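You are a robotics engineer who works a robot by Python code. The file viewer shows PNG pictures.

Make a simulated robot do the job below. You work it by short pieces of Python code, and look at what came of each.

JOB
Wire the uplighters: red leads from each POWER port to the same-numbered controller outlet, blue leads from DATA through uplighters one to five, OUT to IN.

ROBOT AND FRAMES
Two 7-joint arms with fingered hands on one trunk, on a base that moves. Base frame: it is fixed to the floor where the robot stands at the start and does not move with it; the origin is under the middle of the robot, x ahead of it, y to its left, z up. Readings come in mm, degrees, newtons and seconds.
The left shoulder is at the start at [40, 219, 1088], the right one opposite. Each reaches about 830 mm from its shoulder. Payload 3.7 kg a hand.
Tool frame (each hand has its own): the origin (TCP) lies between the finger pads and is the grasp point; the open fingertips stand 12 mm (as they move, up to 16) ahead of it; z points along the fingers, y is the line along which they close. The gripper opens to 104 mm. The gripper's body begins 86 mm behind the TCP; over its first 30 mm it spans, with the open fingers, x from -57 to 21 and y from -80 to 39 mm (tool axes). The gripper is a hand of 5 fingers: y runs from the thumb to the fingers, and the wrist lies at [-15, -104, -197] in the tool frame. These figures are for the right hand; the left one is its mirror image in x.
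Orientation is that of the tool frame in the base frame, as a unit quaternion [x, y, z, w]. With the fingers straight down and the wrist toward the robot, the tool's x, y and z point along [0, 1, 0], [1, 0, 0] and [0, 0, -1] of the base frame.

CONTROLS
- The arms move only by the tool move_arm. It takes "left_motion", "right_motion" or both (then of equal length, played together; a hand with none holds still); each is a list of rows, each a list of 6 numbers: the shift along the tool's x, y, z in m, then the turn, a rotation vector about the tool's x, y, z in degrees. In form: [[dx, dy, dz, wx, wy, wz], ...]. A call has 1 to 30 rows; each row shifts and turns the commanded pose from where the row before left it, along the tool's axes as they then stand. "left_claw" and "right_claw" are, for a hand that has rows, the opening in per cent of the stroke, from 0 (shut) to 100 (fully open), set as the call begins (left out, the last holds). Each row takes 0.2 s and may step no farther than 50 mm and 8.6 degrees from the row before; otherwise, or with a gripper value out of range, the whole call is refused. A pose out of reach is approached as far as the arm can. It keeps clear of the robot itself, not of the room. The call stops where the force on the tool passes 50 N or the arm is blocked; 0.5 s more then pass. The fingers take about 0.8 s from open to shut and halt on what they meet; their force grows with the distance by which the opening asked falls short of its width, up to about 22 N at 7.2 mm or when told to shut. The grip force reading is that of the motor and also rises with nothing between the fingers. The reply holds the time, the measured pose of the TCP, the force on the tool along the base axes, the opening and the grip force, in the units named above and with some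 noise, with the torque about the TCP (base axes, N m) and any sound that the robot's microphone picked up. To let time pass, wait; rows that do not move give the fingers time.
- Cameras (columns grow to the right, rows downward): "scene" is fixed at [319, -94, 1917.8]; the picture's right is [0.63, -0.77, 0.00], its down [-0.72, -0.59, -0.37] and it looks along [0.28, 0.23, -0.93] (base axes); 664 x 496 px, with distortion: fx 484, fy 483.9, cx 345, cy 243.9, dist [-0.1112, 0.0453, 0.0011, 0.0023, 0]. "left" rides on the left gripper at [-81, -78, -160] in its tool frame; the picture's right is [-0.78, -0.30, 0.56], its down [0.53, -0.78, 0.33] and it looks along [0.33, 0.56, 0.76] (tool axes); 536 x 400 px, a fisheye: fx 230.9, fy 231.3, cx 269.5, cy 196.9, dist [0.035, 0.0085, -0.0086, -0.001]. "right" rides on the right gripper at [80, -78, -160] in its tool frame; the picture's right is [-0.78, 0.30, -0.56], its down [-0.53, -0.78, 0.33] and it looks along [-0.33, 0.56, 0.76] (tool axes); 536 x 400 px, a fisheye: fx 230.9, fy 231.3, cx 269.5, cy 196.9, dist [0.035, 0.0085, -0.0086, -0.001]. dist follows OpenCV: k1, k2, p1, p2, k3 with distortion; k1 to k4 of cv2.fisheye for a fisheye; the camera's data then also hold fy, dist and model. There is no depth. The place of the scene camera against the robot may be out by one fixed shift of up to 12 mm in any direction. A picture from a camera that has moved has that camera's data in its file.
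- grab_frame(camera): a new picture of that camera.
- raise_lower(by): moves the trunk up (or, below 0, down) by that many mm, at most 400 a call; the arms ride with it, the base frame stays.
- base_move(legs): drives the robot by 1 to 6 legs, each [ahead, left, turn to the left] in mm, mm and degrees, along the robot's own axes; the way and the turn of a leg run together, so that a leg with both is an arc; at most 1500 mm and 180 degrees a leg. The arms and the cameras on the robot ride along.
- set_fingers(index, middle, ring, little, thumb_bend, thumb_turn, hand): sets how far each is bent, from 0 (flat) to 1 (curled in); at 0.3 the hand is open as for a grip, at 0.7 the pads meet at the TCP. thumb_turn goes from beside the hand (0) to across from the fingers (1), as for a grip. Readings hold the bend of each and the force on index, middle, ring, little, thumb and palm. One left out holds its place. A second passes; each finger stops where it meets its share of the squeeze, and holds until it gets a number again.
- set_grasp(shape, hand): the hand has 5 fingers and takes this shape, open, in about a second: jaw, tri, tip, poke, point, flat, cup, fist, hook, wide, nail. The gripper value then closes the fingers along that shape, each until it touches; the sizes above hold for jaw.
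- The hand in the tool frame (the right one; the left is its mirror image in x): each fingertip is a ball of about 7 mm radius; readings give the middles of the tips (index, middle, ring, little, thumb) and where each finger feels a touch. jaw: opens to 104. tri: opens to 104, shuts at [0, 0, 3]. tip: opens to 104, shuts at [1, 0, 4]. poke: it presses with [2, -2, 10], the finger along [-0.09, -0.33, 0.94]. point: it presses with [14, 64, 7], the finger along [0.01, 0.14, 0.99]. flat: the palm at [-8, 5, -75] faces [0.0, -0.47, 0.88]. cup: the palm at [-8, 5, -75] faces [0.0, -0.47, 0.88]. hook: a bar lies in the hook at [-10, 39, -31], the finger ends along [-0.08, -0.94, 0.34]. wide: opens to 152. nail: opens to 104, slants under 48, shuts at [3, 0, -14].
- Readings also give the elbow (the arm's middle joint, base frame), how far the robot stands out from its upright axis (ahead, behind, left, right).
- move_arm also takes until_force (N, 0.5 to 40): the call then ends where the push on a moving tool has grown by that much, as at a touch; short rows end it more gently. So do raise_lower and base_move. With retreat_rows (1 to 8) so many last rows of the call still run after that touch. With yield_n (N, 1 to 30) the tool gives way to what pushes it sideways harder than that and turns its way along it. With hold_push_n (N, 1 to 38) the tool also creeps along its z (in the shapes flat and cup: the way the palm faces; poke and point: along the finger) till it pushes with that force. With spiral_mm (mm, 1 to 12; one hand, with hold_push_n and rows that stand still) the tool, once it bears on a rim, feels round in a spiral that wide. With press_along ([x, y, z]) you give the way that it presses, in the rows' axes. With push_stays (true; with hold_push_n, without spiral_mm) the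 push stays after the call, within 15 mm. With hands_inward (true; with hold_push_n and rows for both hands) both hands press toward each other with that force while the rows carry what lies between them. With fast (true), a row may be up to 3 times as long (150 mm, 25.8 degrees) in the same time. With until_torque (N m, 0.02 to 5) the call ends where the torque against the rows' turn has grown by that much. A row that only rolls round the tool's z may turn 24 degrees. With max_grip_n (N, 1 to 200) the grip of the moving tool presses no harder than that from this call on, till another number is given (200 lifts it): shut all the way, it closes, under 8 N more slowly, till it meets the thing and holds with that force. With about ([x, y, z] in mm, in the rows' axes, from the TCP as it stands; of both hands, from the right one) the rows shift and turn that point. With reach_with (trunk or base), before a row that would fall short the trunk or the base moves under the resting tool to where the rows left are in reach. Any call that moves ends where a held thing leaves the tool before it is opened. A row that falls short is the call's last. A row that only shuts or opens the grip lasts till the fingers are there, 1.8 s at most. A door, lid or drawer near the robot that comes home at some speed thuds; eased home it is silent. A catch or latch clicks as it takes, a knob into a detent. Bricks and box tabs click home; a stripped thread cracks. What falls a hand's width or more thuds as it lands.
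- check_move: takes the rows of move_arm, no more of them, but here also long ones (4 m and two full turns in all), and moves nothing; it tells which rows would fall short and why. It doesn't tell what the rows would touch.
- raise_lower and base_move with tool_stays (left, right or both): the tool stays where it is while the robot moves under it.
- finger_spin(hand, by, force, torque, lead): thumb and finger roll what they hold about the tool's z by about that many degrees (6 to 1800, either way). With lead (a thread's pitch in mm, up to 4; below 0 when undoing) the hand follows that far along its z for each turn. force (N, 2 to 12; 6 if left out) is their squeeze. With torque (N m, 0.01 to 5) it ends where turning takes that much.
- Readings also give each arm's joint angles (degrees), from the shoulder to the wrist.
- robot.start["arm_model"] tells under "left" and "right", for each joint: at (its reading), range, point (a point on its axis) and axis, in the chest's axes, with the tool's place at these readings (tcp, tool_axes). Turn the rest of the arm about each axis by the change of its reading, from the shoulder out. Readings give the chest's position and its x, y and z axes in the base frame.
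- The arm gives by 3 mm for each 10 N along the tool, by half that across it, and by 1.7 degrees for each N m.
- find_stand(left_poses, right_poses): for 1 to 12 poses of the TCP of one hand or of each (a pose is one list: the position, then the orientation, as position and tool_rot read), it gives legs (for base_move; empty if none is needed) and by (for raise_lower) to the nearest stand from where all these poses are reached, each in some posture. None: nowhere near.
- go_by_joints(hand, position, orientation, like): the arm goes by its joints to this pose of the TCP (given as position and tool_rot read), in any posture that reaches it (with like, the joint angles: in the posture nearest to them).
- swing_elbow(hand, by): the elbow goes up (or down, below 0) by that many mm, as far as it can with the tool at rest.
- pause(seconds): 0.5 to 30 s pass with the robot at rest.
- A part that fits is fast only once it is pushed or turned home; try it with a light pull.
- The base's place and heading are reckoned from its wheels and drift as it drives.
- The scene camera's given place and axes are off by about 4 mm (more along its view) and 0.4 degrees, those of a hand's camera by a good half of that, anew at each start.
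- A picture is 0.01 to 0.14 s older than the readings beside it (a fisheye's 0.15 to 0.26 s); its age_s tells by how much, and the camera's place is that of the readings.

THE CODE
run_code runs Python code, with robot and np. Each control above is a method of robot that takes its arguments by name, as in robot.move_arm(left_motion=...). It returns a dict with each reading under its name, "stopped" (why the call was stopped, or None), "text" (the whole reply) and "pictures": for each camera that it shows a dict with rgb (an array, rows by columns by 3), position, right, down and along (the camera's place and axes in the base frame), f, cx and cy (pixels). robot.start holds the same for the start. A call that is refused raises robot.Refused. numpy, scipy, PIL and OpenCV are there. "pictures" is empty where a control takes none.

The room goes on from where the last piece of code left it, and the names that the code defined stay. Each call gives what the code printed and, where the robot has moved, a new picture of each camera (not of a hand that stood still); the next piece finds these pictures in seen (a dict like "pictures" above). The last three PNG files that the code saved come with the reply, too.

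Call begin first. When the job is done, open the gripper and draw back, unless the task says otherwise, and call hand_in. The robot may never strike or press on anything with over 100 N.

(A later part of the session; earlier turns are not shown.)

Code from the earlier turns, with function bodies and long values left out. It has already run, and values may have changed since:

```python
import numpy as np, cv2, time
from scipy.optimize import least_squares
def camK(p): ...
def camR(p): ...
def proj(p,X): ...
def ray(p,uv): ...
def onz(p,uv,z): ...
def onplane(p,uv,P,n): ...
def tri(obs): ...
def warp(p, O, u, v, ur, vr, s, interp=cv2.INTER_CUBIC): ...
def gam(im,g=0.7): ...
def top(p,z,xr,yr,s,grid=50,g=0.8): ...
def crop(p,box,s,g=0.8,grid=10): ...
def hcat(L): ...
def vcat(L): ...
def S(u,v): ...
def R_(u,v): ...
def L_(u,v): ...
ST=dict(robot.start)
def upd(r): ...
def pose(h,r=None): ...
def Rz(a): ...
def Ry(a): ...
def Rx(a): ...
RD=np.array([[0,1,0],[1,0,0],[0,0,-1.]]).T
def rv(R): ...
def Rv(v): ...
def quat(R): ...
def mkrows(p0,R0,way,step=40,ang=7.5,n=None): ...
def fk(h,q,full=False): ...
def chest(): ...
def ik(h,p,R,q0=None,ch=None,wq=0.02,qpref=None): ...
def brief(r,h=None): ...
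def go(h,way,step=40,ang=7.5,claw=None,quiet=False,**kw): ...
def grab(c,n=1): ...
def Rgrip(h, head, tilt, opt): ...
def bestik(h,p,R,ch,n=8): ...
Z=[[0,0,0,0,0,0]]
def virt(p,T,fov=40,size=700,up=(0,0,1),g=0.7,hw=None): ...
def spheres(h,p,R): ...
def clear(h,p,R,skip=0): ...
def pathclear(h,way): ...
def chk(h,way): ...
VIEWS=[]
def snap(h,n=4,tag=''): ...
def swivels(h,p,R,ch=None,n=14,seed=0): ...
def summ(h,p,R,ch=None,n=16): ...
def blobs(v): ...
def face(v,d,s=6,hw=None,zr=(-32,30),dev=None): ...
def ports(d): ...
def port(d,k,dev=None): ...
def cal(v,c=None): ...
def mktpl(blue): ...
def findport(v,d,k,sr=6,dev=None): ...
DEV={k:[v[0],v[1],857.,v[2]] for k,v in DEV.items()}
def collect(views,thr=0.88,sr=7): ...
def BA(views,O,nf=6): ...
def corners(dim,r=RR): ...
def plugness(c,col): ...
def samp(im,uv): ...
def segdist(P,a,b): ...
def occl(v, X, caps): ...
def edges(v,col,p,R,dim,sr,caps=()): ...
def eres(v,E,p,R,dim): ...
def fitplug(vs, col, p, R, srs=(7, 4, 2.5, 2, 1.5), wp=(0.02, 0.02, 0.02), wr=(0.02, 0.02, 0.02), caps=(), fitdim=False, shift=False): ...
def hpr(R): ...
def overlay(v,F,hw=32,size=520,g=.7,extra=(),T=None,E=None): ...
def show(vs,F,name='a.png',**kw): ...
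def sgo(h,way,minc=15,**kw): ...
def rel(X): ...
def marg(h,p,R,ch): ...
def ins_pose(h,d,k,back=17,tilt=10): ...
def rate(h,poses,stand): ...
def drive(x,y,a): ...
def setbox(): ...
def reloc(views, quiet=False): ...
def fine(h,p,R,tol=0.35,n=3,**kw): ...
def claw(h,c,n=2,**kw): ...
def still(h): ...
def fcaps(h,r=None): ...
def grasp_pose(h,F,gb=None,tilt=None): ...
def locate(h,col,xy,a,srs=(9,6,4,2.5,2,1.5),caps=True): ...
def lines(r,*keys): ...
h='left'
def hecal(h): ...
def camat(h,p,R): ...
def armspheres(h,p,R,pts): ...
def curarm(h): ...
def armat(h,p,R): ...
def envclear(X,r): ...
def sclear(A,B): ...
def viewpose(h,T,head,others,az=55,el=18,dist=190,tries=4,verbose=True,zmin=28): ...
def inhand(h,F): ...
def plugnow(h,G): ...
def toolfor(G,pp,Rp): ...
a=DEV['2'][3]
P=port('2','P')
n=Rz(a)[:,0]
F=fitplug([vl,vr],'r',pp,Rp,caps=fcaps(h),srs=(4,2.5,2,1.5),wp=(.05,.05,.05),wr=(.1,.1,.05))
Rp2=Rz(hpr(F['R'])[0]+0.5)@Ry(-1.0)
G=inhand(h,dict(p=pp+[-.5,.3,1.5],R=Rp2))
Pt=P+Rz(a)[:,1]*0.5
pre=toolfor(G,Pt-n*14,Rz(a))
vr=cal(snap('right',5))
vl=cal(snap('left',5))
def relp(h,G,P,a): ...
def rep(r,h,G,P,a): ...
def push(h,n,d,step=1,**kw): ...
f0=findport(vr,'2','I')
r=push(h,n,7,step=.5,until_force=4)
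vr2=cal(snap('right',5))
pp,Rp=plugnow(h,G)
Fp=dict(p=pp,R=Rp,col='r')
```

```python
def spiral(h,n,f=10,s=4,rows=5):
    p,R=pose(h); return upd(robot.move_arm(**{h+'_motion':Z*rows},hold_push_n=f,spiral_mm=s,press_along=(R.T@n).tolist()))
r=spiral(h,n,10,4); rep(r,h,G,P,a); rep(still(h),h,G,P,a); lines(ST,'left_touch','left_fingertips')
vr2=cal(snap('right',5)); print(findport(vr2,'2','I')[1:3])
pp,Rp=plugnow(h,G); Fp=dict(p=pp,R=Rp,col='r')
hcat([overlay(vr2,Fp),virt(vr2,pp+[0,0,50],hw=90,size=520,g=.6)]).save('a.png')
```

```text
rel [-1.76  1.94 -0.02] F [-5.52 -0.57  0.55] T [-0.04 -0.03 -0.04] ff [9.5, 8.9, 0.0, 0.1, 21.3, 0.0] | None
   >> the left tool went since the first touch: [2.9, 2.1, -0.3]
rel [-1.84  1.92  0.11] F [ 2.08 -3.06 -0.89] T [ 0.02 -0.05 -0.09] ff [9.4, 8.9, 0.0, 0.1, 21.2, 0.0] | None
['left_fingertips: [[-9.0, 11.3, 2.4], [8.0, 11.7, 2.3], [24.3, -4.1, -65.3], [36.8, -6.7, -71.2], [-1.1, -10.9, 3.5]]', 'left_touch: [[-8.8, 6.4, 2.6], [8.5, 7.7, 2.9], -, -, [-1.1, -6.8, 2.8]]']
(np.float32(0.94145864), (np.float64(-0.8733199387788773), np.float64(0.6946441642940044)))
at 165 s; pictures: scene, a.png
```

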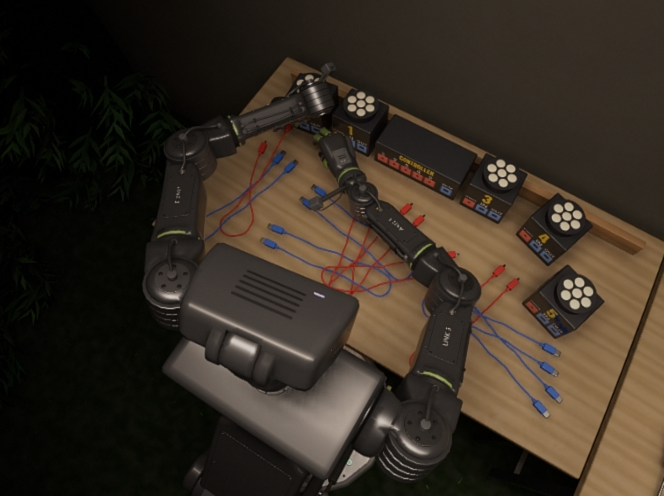

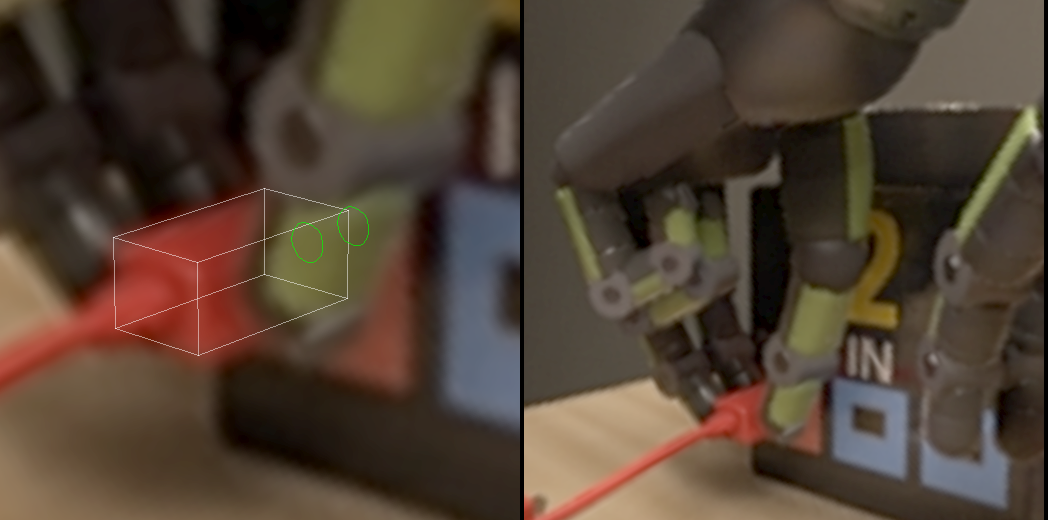

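```python
print([ (k,v) for k,v in r.items() if k not in robot.start and k!='pictures'])
r=push(h,-Rz(a)[:,1],1.5); rep(still(h),h,G,P,a)
for i in range(5):
    r=push(h,n,1.5,step=.75); rep(r,h,G,P,a); r=still(h); rep(r,h,G,P,a)
    if np.array(r['left_mean force'])@n<-11: break
vr2=cal(snap('right',5)); print(findport(vr2,'2','I')[1:3]); lines(ST,'left_touch','left_fingertips')
pp,Rp=plugnow(h,G); Fp=dict(p=P,R=Rz(a),col='r')
hcat([overlay(vr2,Fp),virt(vr2,pp+[0,0,50],hw=90,size=520,g=.6)]).save('a.png')
```

```text
[('left_mean force', [-5.19, -1.96, 0.55]), ('left_touch', [[-8.8, 7.1, 2.4], [7.9, 8.1, 3.4], None, None, [-1.5, -6.8, 2.9]]), ('right_mean force', [0.0, 0.06, 0.04]), ("left joints allow a turn about the tool's z of", [200.0, -50.0]), ('the left tool went since the first touch', [2.9, 2.1, -0.3])]
rel [-1.86  1.59 -0.11] F [ 1.74 -1.73  0.32] T [-0.04  0.01 -0.04] ff [10.1, 8.9, 0.1, 0.0, 20.8, 0.0] | None
rel [-1.41  1.33  0.05] F [ 0.93 -2.73 -0.3 ] T [-0.    0.03 -0.09] ff [10.1, 8.2, 0.0, 0.0, 20.8, 0.1] | None
rel [-1.41  1.33  0.05] F [ 1.09 -2.43 -0.27] T [-0.   -0.01 -0.07] ff [10.1, 8.3, 0.1, 0.1, 20.9, 0.0] | None
rel [-0.41  0.44 -0.88] F [-0.97 -1.71  0.  ] T [-0.01 -0.01 -0.05] ff [10.4, 8.6, 0.0, 0.0, 21.4, 0.0] | None
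rel [-0.29  0.52 -0.98] F [-1.28 -2.52  1.07] T [ 0.01 -0.02 -0.04] ff [10.6, 8.7, 0.1, 0.0, 21.4, 0.0] | None
rel [-0.64  2.4  -0.61] F [-4.27 -2.08  0.5 ] T [-0.06 -0.03 -0.07] ff [10.5, 9.5, 0.0, 0.0, 22.2, 0.0] | None
rel [-0.64  2.4  -0.71] F [-4.48 -2.84  1.35] T [-0.01  0.02 -0.03] ff [10.4, 9.4, 0.0, 0.0, 22.4, 0.0] | None
rel [-0.17  2.56 -0.51] F [-6.84 -1.61  1.  ] T [ 0.01  0.02 -0.02] ff [10.7, 9.7, 0.1, 0.0, 22.5, 0.1] | None
rel [-0.05  2.63 -0.51] F [-8.01 -2.16  0.82] T [-0.01 -0.05 -0.03] ff [10.8, 9.7, 0.0, 0.1, 22.6, 0.0] | None
rel [ 0.19  1.95 -0.71] F [-8.63 -1.75  2.3 ] T [-0.   -0.04 -0.05] ff [11.0, 9.8, 0.0, 0.0, 22.7, 0.1] | None
rel [ 0.23  2.03 -0.75] F [-9.49 -2.14  1.85] T [ 0.04 -0.06  0.  ] ff [11.0, 9.7, 0.1, 0.0, 22.9, 0.0] | None
(np.float32(0.93703735), (np.float64(-0.8061503581702709), np.float64(0.6955288946628571)))
['left_fingertips: [[-8.2, 12.3, 2.9], [8.0, 13.5, 3.1], [24.3, -4.1, -65.3], [36.8, -6.7, -71.2], [1.2, -12.2, 3.3]]', 'left_touch: [[-7.7, 6.7, 3.0], [9.7, 8.4, 2.4], -, -, [0.5, -7.2, 3.3]]']
at 171 s; pictures: scene, a.png
```

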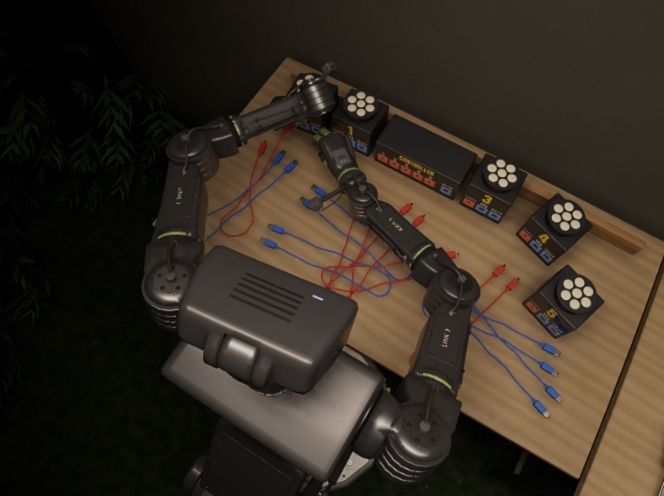

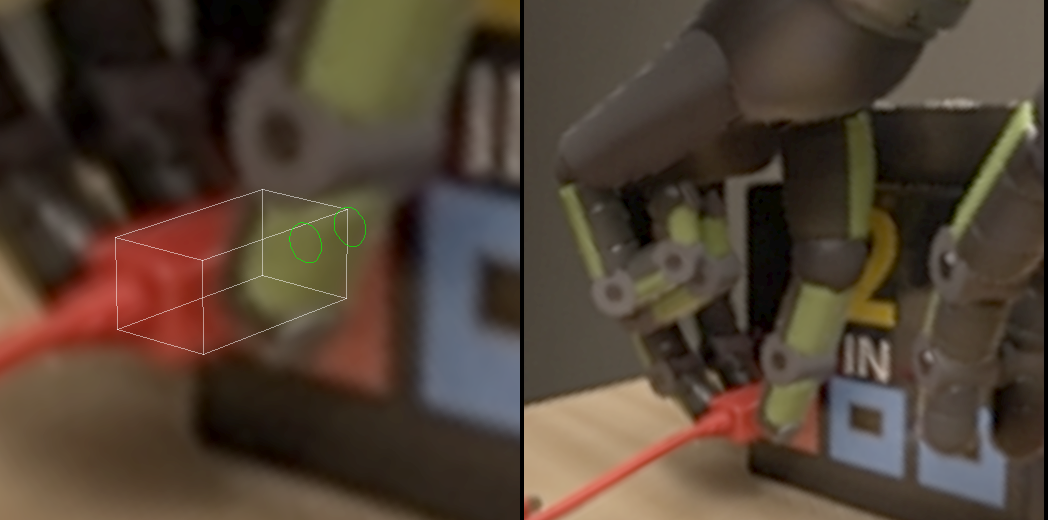

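```python
r=push(h,-n,5,step=1); rep(still(h),h,G,P,a)
r=claw(h,22,3); rep(r,h,G,P,a)
p,R=pose(h); go(h,[(p+[0,0,25]-n*3,R)],step=6); p,R=pose(h)
sgo(h,[(p-n*70+[0,0,10],Rgrip(h,a,25,'B'))],minc=0); still(h)
vr2=cal(snap('right',5)); vl=cal(snap('left',5)); print(findport(vr2,'2','I')[1:3],findport(vl,'2','I')[1:3])
Fp=dict(p=P,R=Rz(a),col='r')
hcat([overlay(vr2,Fp),overlay(vl,Fp)]).save('a.png')
```

```text
rel [-1.3   1.71 -0.52] F [-1.64 -2.05 -0.34] T [ 0.    0.01 -0.04] ff [9.4, 9.1, 0.0, 0.0, 20.5, 0.1] | None
rel [0.67 2.58 0.05] F [-0.47 -0.51 -0.08] T [ 0.04  0.03 -0.01] ff [0.0, 0.1, 0.0, 0.0, 0.1, 0.0] | None
left p [802.1, 493.4, 883.3] F [0.4, 0.1, 0.2] w 23.1 ff [0.0, 0.1, 0.1, 0.1, 0.1, 0.1] q [75, 40, -77, 74, 45, -110, 125]
  err 1.6 mm 0.0 deg
left p [733.6, 475.1, 892.7] F [-0.5, 0.1, 0.3] w 23.1 ff [0.1, 0.0, 0.0, 0.0, 0.0, 0.0] q [67, 58, -76, 111, 37, -109, 151]
  err 1.1 mm 0.4 deg
(np.float32(0.9621937), (np.float64(-1.372406356036663), np.float64(0.5968391969799995))) (np.float32(0.93226266), (np.float64(0.5551105365157127), np.float64(-2.7608140613883734)))
at 178 s; pictures: scene, left, a.png
```

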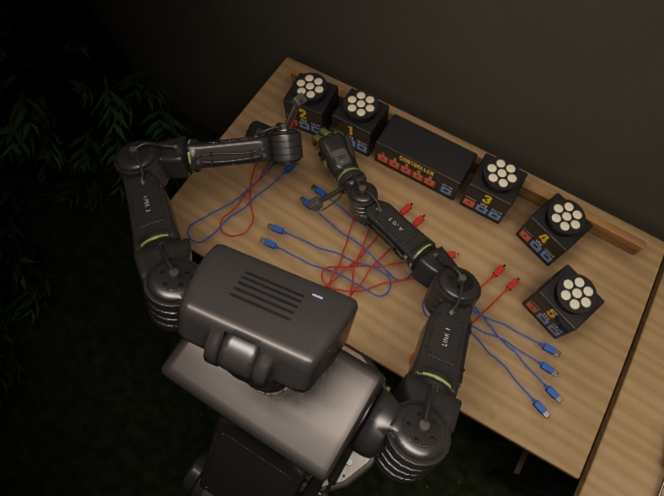

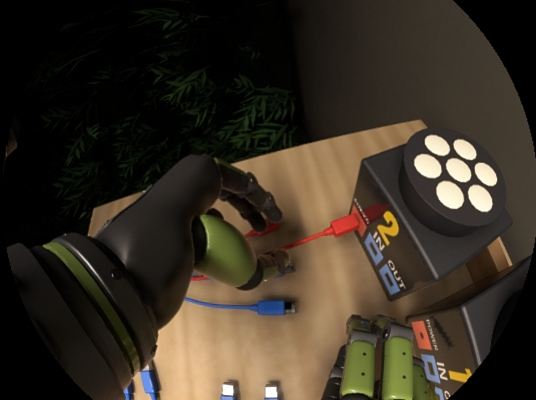

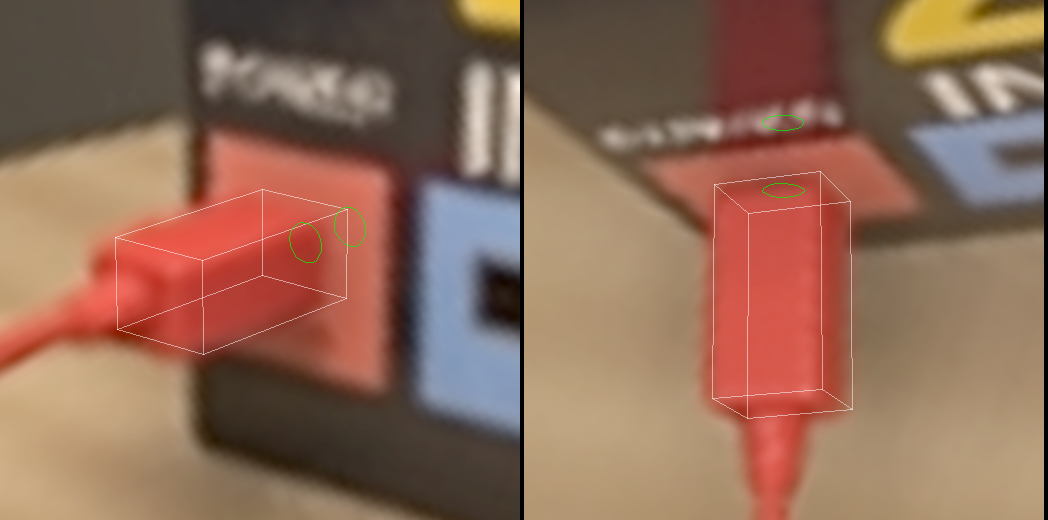

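```python
claw('left',14)
vp=viewpose('left',P,a,[curarm('right')],az=70,el=25,dist=150)
way=[([740,560,930],Rz(50)@Ry(-20)@RD),(vp[0]+[-20,0,40],vp[1]),vp]
print(pathclear('left',way),chk('left',way))
```

```text
view [878.13 657.37 891.15] {'J': 26, 'D': 150, 'az': 45, 'el': 27, 'uv': array([407.,  45.]), 'ec': 53, 'sc': 161, 'ws': 555, 'x': array([ 31.,  23., -40.])}
(np.float64(52.6), 'table', 2) every row is in reach
left fingertips at the last pose, as now bent (base frame): [[890.0, 647.0, 891.0], [893.0, 660.0, 901.0], [844.0, 660.0, 943.0], [841.0, 666.0, 954.0], [868.0, 666.0, 885.0]]
at 179 s; pictures: scene, left
```

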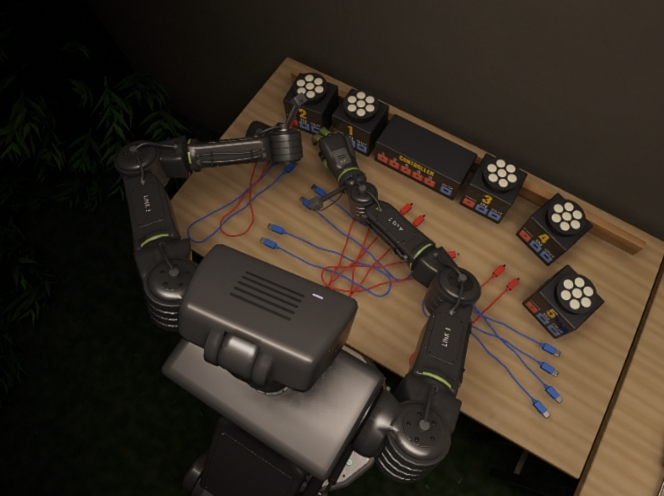

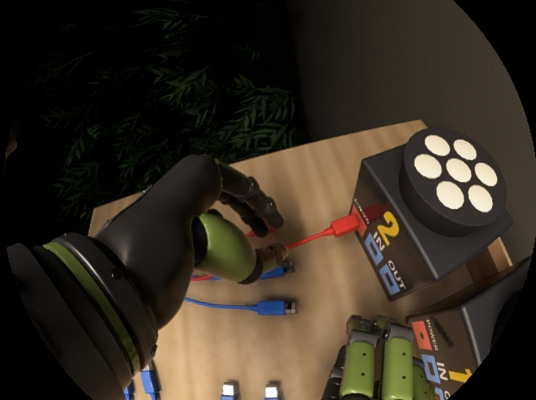

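```python
VP2=pose('right')
sgo('right',[([770,200,900],Rz(50)@Ry(-40)@RD)],step=30)
lf=Rz(a)[:,1]
w=(P-n*105+lf*70+[0,0,30],Rz(a+80)@Ry(-25)@RD); print(clear('left',*w), camat('left',*w)['position']-P, proj(camat('left',*w),P))
sgo('left',[w]); still(h)
vl=cal(snap('left',6)); print(findport(vl,'2','I'))
hcat([virt(vl,P-n*8,hw=28,size=700),overlay(vl,Fp,size=700)]).save('a.png')
```

```text
right p [769.7, 197.9, 898.2] F [-0.7, 0.5, 0.7] w 16.4 ff [0.1, 0.0, 0.0, 0.0, 0.0, 0.1] q [68, 26, -97, 110, -16, -44, 89]
  err 2.8 mm 0.3 deg
(np.float64(38.2), '2', 18) [-23.83 -91.22 141.31] [436.31 229.64]
left p [702.6, 540.0, 885.1] F [0.5, -0.3, -0.4] w 14.5 ff [0.0, 0.1, 0.1, 0.0, 0.1, 0.0] q [84, 52, -107, 99, 40, -115, 134]
  err 0.8 mm 0.4 deg
(array([471.6 , 261.59]), np.float32(0.9413531), (np.float64(0.11236298084259033), np.float64(2.2476326890755445)), np.float64(158.25694860354074), np.float64(0.30675318946365665))
at 182 s; pictures: scene, right, left, a.png
```

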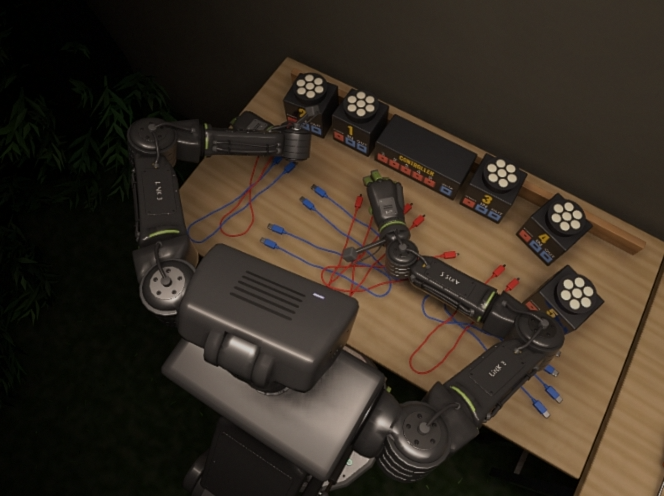

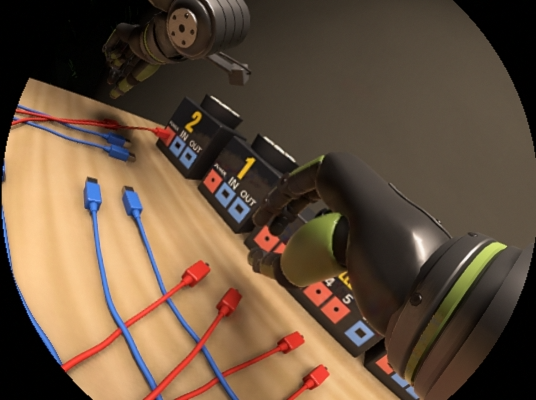

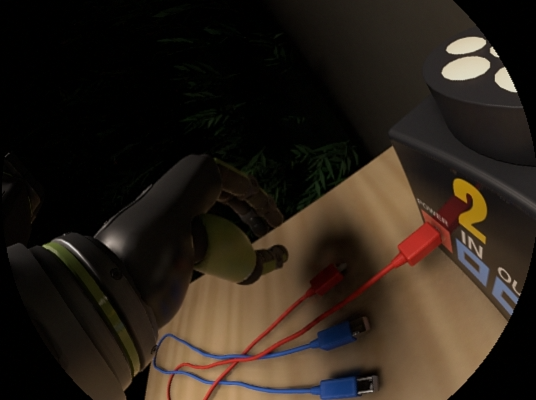

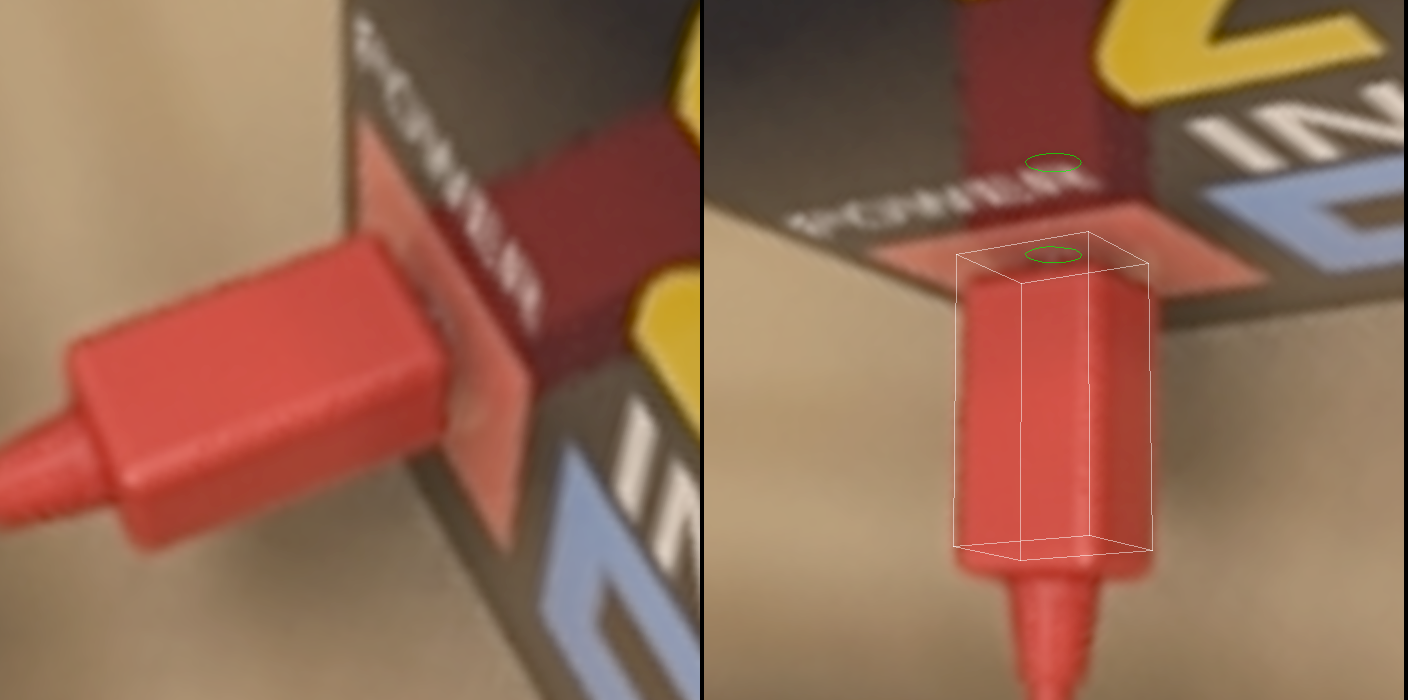

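```python
WCHK=w; v_before=vl
R=Rgrip(h,a,8,'B'); pg=P-n*(1.5+16.5)+lf*1.5+[0,0,1.5]-R@[0,-.5,3]
claw(h,24)
sgo(h,[(pg-n*25+[0,0,35],R),(pg+[0,0,25],R),(pg,R)],minc=-2,step=15); fine(h,pg,R)
r=claw(h,0,5); brief(r,h); lines(r,'left_touch')
G=inhand(h,dict(p=P-n*1.5,R=Rz(a))); rep(r,h,G,P,a)
for i in range(10):
    r=push(h,n,1.6,step=.8); 
    if len([l for l in r['text'].split('\n') if 'sound' in l or 'click' in l]): print(r['text'])
    r=still(h); rep(r,h,G,P,a)
    if np.array(r['left_mean force'])@n<-18: break
lines(r,'left_touch')
```

```text
left p [804.7, 496.1, 859.7] F [0.3, 0.5, 0.0] w 23.9 ff [0.0, 0.0, 0.0, 0.0, 0.0, 0.0] q [83, 42, -95, 76, 55, -99, 134]
  err 1.2 mm 0.4 deg
fine [-0.96  0.1   0.66] [ 0.05 -0.21 -0.29]
left p [803.1, 495.2, 860.5] F [0.3, 0.6, 0.2] w 8.9 ff [10.0, 10.9, 0.0, 0.0, 20.9, 0.0] q [83, 42, -95, 77, 55, -100, 134]
['left_touch: [[-9.5, 5.5, 4.2], [8.6, 5.9, 2.9], -, -, [0.8, -8.9, 3.0]]']
rel [-1.5  0.   0. ] F [0.2  0.16 0.12] T [ 0.01  0.01 -0.01] ff [10.0, 10.9, 0.0, 0.0, 20.9, 0.0] | None
rel [-1.36  0.58 -0.04] F [-3.28 -0.42 -0.2 ] T [0.   0.05 0.04] ff [9.8, 11.7, 0.0, 0.1, 21.5, 0.0] | None
rel [ 0.91  2.15 -0.47] F [-5.65 -0.2   0.19] T [-0.02  0.06  0.01] ff [9.9, 12.0, 0.0, 0.1, 21.8, 0.0] | None
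rel [ 0.41  1.89 -0.11] F [-8.23 -0.03  0.08] T [0.01 0.02 0.01] ff [11.5, 10.9, 0.0, 0.0, 21.6, 0.1] | None
rel [ 0.93  1.91 -0.41] F [-10.5   -0.15   1.64] T [-0.02  0.01  0.05] ff [12.9, 10.9, 0.0, 0.0, 21.8, 0.1] | None
rel [ 3.88  1.37 -0.21] F [-11.32   0.23   0.88] T [-0.01 -0.02  0.07] ff [14.3, 10.7, 0.0, 0.1, 22.0, 0.0] | None
rel [ 4.46  1.21 -0.61] F [-11.36   1.68   0.83] T [0.01 0.02 0.09] ff [15.3, 10.7, 0.1, 0.0, 21.9, 0.0] | None
rel [ 5.59  1.99 -1.11] F [-12.15   1.95   1.29] T [0.01 0.01 0.04] ff [15.0, 11.4, 0.0, 0.1, 21.6, 0.0] | None
rel [ 8.41  2.11 -0.74] F [-12.52   2.53   1.42] T [ 0.02 -0.01  0.03] ff [14.8, 11.9, 0.0, 0.0, 21.6, 0.0] | None
rel [ 8.33  2.96 -0.04] F [-12.19   3.7    0.65] T [0.03 0.03 0.05] ff [15.0, 12.4, 0.0, 0.1, 21.4, 0.1] | None
rel [11.34  2.15 -0.21] F [-11.85   2.63   1.05] T [ 0.03  0.02 -0.01] ff [14.1, 11.1, 0.1, 0.0, 21.7, 0.1] | None
['left_touch: [[-7.5, 5.8, 4.3], [9.1, 6.3, 4.0], -, -, [1.5, -8.7, 2.9]]']
at 201 s; pictures: scene, left
```

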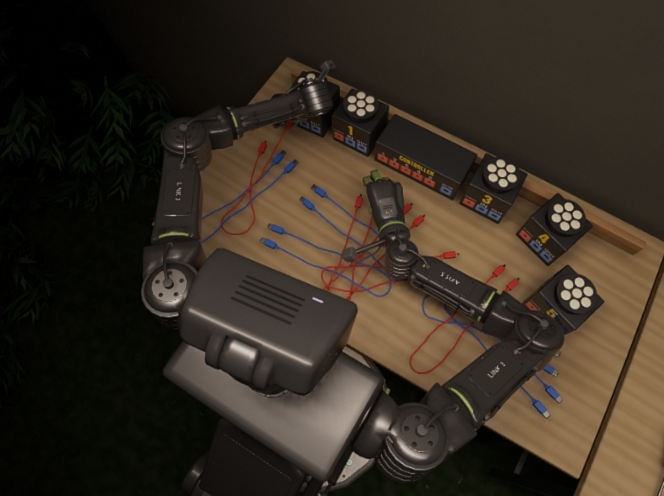

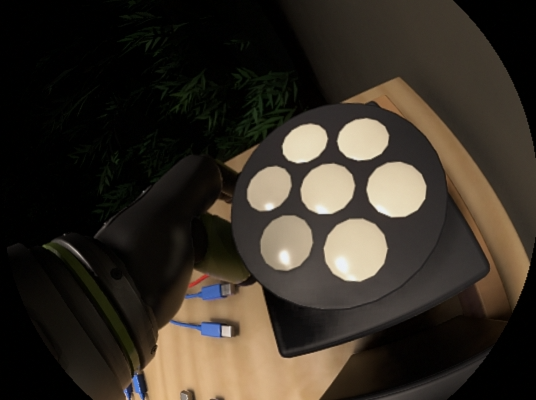

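```python
for i in range(14):
    r=push(h,-n,1.3,step=.7); r=still(h); rep(r,h,G,P,a)
    if np.array(r['left_mean force'])@n>3.5: break
lines(r,'left_touch')
```

```text
rel [10.96  1.78 -0.04] F [-6.63  2.87  1.81] T [ 0.04 -0.02  0.01] ff [12.4, 10.9, 0.0, 0.0, 19.7, 0.0] | None
rel [ 9.88  1.7  -0.17] F [-5.73  3.83  1.52] T [ 0.04 -0.03 -0.04] ff [12.2, 10.9, 0.1, 0.0, 19.3, 0.1] | None
rel [ 9.68  1.64 -0.1 ] F [-4.23  2.82  1.14] T [ 0.03 -0.02 -0.02] ff [11.9, 10.5, 0.0, 0.0, 19.5, 0.1] | None
rel [ 8.81  1.44 -0.1 ] F [-2.58  2.85 -0.08] T [ 0.01  0.01 -0.07] ff [11.5, 10.1, 0.0, 0.0, 19.0, 0.0] | None
rel [9.68 1.57 0.3 ] F [0.18 2.35 0.47] T [ 0.05 -0.03 -0.03] ff [11.9, 9.7, 0.0, 0.0, 19.0, 0.0] | None
rel [ 5.56  2.52 -0.14] F [-1.5   2.88  0.26] T [0.   0.04 0.02] ff [13.2, 10.4, 0.0, 0.0, 20.5, 0.1] | None
rel [ 5.35  2.47 -0.2 ] F [-0.1   2.31  0.28] T [-0.03  0.02 -0.02] ff [13.0, 10.4, 0.0, 0.0, 20.4, 0.1] | None
rel [ 5.01  2.34 -0.2 ] F [ 2.41  3.06 -0.1 ] T [ 0.04 -0.02 -0.02] ff [12.6, 10.1, 0.0, 0.1, 20.0, 0.0] | None
rel [ 5.51 -0.05 -0.2 ] F [4.33 3.5  0.03] T [0.04 0.03 0.  ] ff [12.2, 10.4, 0.1, 0.1, 19.8, 0.0] | None
['left_touch: [[-11.1, 7.2, 4.5], [8.6, 4.7, 3.2], -, -, [-3.0, -9.4, 2.9]]']
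at 211 s; pictures: scene, left
```

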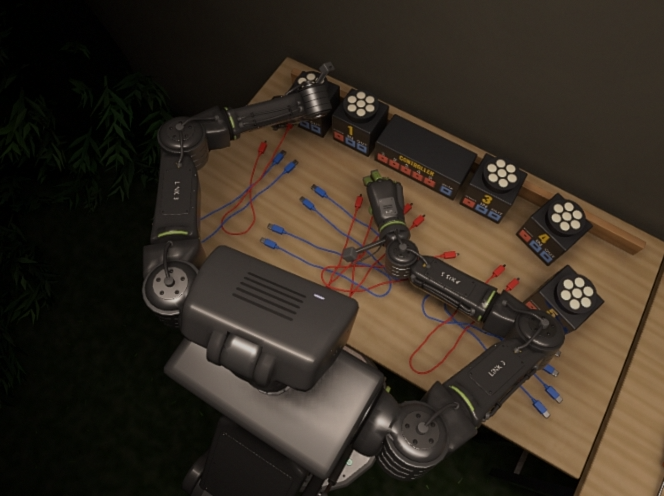

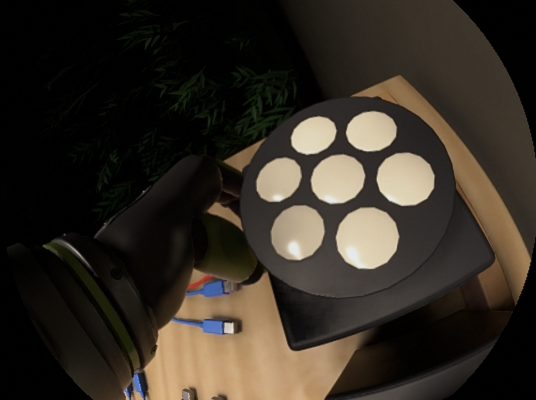

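```python
def fpush(h,n,target,step=1.3,maxd=14,verbose=False):
    # step along n until the force that the tool feels along n passes target
    r=still(h); f=np.array(r[h+'_mean force'])@n; s=1 if f>target else -1; d=0
    while (f-target)*s>0.4 and d<maxd:
        st=float(np.clip(abs(f-target)*0.45,0.5,step*2)); p,R=pose(h)
        r=upd(robot.move_arm(**{h+'_motion':mkrows(p,R,[(p+n*s*st,R)],1.5)+Z*3})); d+=st
        f=np.array(r[h+'_mean force'])@n
        if verbose: print('  d %.1f f %.1f'%(d,f))
    return r,d,f
print(fpush(h,n,-7)[1:]); print(fpush(h,n,-1)[1:])
r=push(h,lf,2); rep(still(h),h,G,P,a)
r=claw(h,22,3)
p,R=pose(h); go(h,[(p+[0,0,28]-n*3,R)],step=6)
sgo(h,[WCHK],minc=-9); still(h)
vl=cal(snap('left',6)); vr=cal(snap('right',4))
for v in(vl,vr): print([ (k,np.round(findport(v,'2',k,14)[2],1)) for k in 'IO' if findport(v,'2',k,14)])
hcat([virt(vl,P-n*3,hw=28,size=700),virt(v_before,P-n*8,hw=28,size=700)]).save('a.png')
```

```text
(6.7643751132447365, np.float64(-7.33795238805323))
(3.3306472459089704, np.float64(-1.3125398866960587))
rel [ 7.72  2.04 -0.2 ] F [-1.61  2.57  0.4 ] T [0.06 0.   0.  ] ff [10.5, 10.7, 0.0, 0.0, 19.5, 0.0] | None
left p [808.1, 499.1, 888.4] F [0.3, -0.2, 0.2] w 23.9 ff [0.0, 0.0, 0.0, 0.0, 0.0, 0.0] q [84, 42, -93, 76, 55, -101, 131]
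  err 0.5 mm 0.1 deg
left p [702.2, 539.0, 884.8] F [-0.3, 0.3, -0.5] w 23.9 ff [0.1, 0.1, 0.1, 0.1, 0.0, 0.1] q [82, 52, -105, 99, 38, -116, 133]
  err 0.6 mm 0.3 deg
[]
[('I', array([ 3. , -1.5])), ('O', array([ 0.5, -0.8]))]
at 225 s; pictures: scene, left, a.png
```

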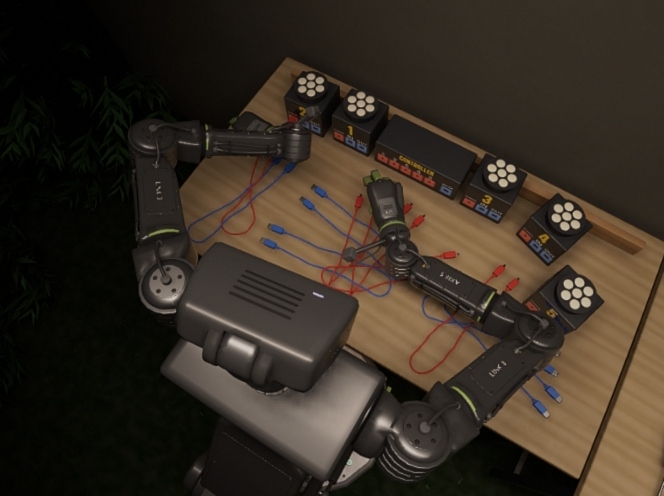

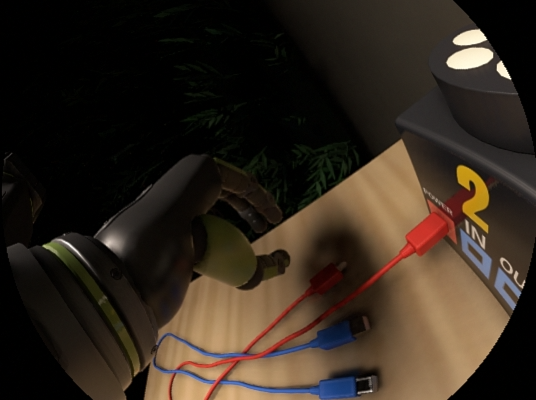

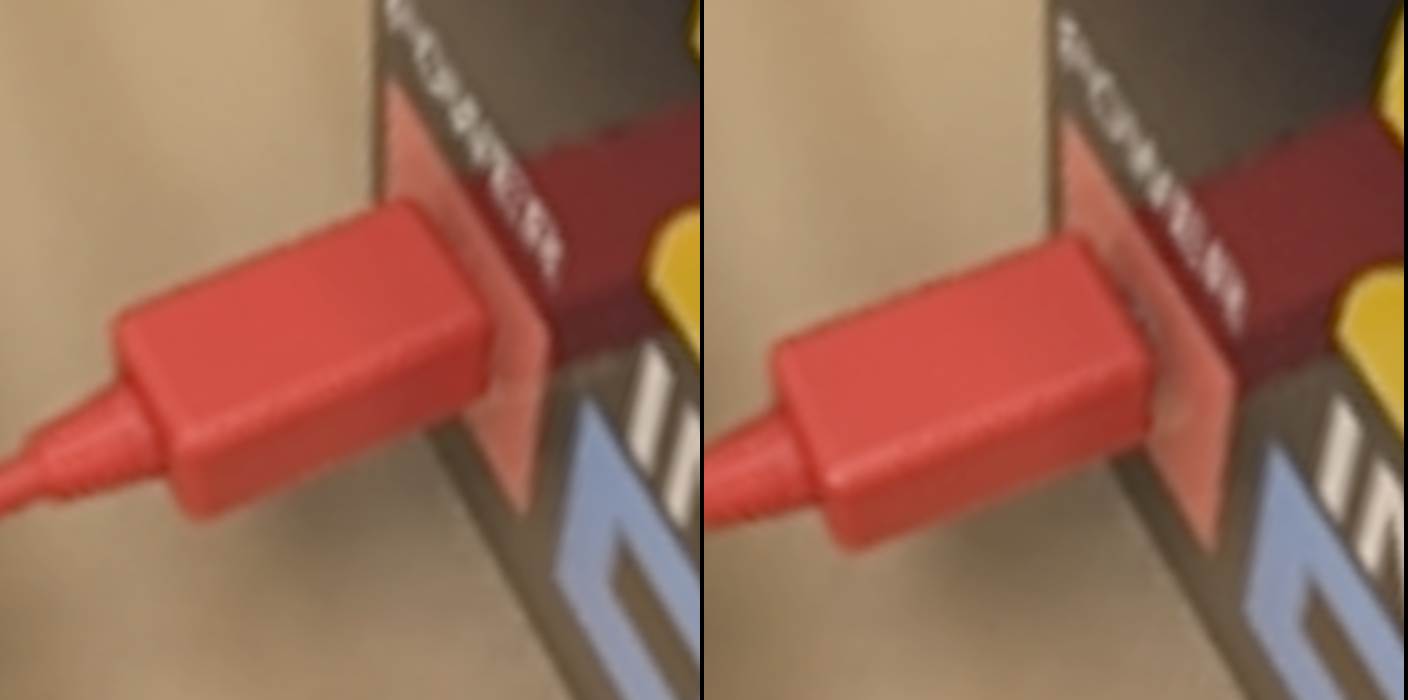

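```python
def refit(views,ds,quiet=False):
    # devices one by one
    for d in ds:
        for sr,thr in((12,.75),(4,.85)):
            vc=[cal(v) for v in views]; O=[]
            for i,v in enumerate(vc):
                for k in ports(d):
                    f=findport(v,d,k,sr)
                    if f and f[1]>thr and f[3]<450: O.append((i,k,f[0]))
            if len(O)<2: print(d,'too few',len(O)); break
            def f(x):
                dev={d:DEV[d]+x}; return np.concatenate([proj(vc[i],port(d,k,dev))-uv for i,k,uv in O]+[x*[.05,.05,.5,.1]])
            s=least_squares(f,np.zeros(4),loss='soft_l1',f_scale=.5); DEV[d]=DEV[d]+s.x
            if not quiet: print(d,len(O),s.x,DEV[d])
    setbox()
sgo('right',[([800,0,930],Rz(30)@Ry(-30)@RD)],quiet=True)
sgo('left',[([720,520,900],Rz(40)@Ry(-30)@RD),([770,560,900],Rz(25)@Ry(-38)@RD)],quiet=True); still(h); v1=snap('left')
sgo('left',[([730,430,930],Rz(20)@Ry(-15)@RD)],quiet=True); still(h); v2=snap('left')
refit([v1,v2,VIEWS[-3]],'21')
PS=[([768,184,832],Rgrip('left',hh,5,'B')) for hh in(25,18,10)]+[([752,220,832],Rgrip('left',hh,5,'B')) for hh in(25,18,10)]+[ins_pose('left','C','1',tilt=5),ins_pose('left','1','P',tilt=5)]
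for st in [(298,36,8,1150),(305,-40,8,1150),(305,-40,15,1150),(315,-120,15,1150),(300,-120,12,1150),(315,-200,15,1150)]: print(st,rate('left',PS,st))
top(cal(v2),826,(560,900),(100,600),3,grid=50,g=.7).save('a.png')
```

```text
2 6 [ 3.37  2.3  -0.43 -3.22] [834.04 467.8  854.84  11.59]
2 6 [ 0.2   0.12 -0.12 -0.26] [834.24 467.93 854.72  11.34]
1 7 [-0.73 -1.25  0.97  0.58] [865.95 339.34 854.7    8.58]
1 7 [-0.15 -0.05  0.16 -0.01] [865.8  339.29 854.86   8.56]
(298, 36, 8, 1150) [-99, 2, 5, -99, -99, 4, 15, 21]
(305, -40, 8, 1150) [2, 3, 7, 2, 2, 7, 19, 26]
(305, -40, 15, 1150) [5, 9, 12, 4, 8, 12, 18, 27]
(315, -120, 15, 1150) [9, 13, 17, 10, 13, 18, 24, 32]
(300, -120, 12, 1150) [9, 13, 17, 10, 14, 18, 25, 32]
(315, -200, 15, 1150) [17, 19, 23, 19, 21, 24, 30, 21]
at 232 s; pictures: scene, right, left, a.png
```

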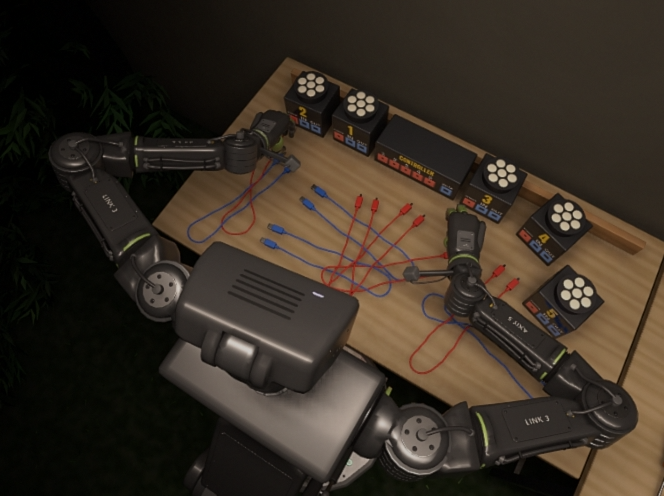

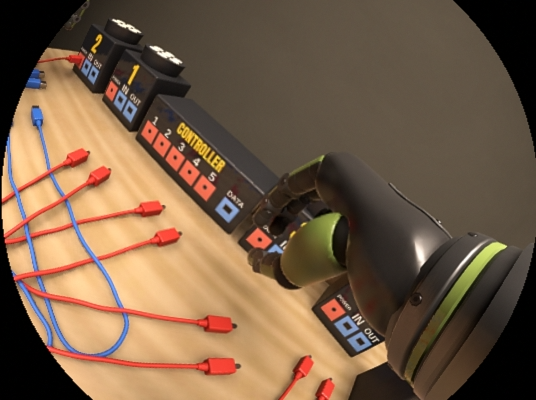

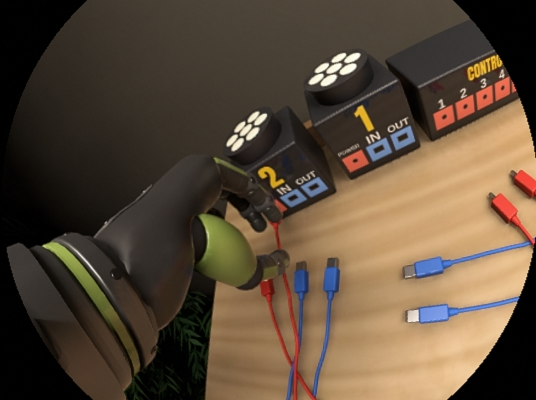

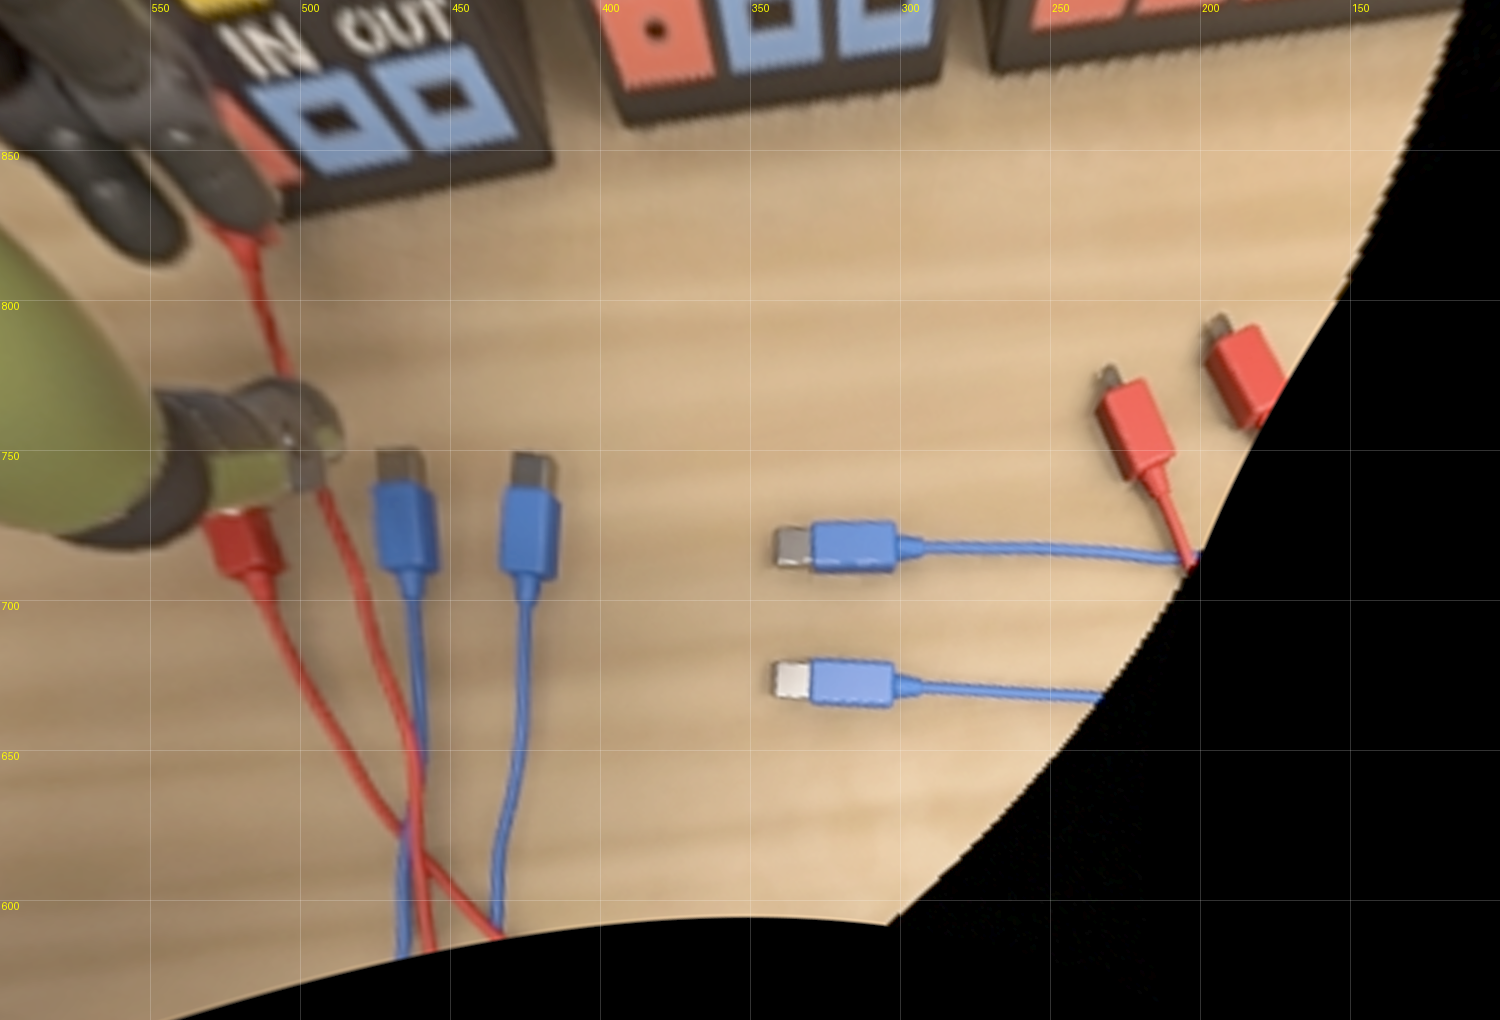

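```python
h='left'; vb=cal(snap(h,3)); p0,R0=pose(h)
ref={(d,k):findport(vb,d,k)[0] for d,k in[('1','P'),('1','I'),('1','O'),('C','1'),('C','2'),('2','O')]}
cmd=np.zeros(3); lfv=np.array([0,1.,0])
for s in [1]*5+[-1]*8+[1]*3:
    p,R=pose(h); r=upd(robot.move_arm(left_motion=mkrows(p,R,[(p+lfv*s,R)])+Z*2)); cmd+=lfv*s
    v=cal(dict(grab(h,2),hand=h)); o=np.array([findport(v,d,k)[0]-uv for (d,k),uv in ref.items()]).mean(0)
    e=np.array([findport(v,d,k)[2] for (d,k) in ref]).mean(0)
    print(cmd[1],'read',pose(h)[0]-p0,rv(pose(h)[1]@R0.T),'px',o,'port off',e)
```

```text
1.0 read [-0.7 -0.2 -0.1] [0. 0. 0.] px [ 0.44 -0.76] port off [1.05 0.99]
2.0 read [-1.1  0.5 -1.6] [ 0.07  0.11 -0.08] px [ 0.45 -1.04] port off [-0.19 -1.38]
3.0 read [-0.5  2.3 -1.6] [ 0.07  0.11 -0.08] px [ 0.89 -1.56] port off [-0.37 -1.08]
4.0 read [ 0.   4.6 -0.1] [-0.08  0.08 -0.1 ] px [ 2.18 -1.63] port off [ 0.6  -1.55]
5.0 read [-1.2  4.3 -1.3] [ 0.02  0.   -0.16] px [ 2.59 -2.06] port off [ 0.09 -0.93]
4.0 read [ 0.1  3.2 -1.2] [-0.09  0.07 -0.01] px [ 2.07 -1.75] port off [ 0.72 -0.14]
3.0 read [0.5 1.8 0. ] [0. 0. 0.] px [ 1.19 -0.95] port off [0.49 0.49]
2.0 read [-0.5  1.5 -0.4] [0.07 0.09 0.01] px [ 0.12 -0.84] port off [-0.53 -1.23]
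1.0 read [ 0.1  1.1 -1.7] [-0.07 -0.09 -0.01] px [ 0.18 -0.89] port off [ 2.95 -0.68]
0.0 read [ 0.1  1.  -1.7] [ 0.07  0.11 -0.08] px [-0.92 -0.71] port off [ 1.73 -1.09]
-1.0 read [-1.1 -2.8 -0.3] [0. 0. 0.] px [-1.08  0.35] port off [ 1.14 -0.28]
-2.0 read [-1.3 -2.8 -0.5] [0. 0. 0.] px [-1.74 -0.05] port off [ 0.53 -0.92]
-3.0 read [-0.3 -2.6 -1.6] [-0.03  0.16  0.  ] px [-2.57  0.15] port off [ 0.91 -0.43]
-2.0 read [-0.3 -2.7 -1.6] [0.07 0.09 0.01] px [-2.78  0.17] port off [ 0.73 -0.53]
-1.0 read [ 0.2 -1.7 -0.6] [-0.03  0.16  0.  ] px [-1.93 -0.09] port off [-0.53 -0.62]
0.0 read [ 1.8 -0.5 -1.1] [0.07 0.09 0.01] px [-0.61 -0.09] port off [-0.08 -1.7 ]
at 245 s; pictures: scene
```

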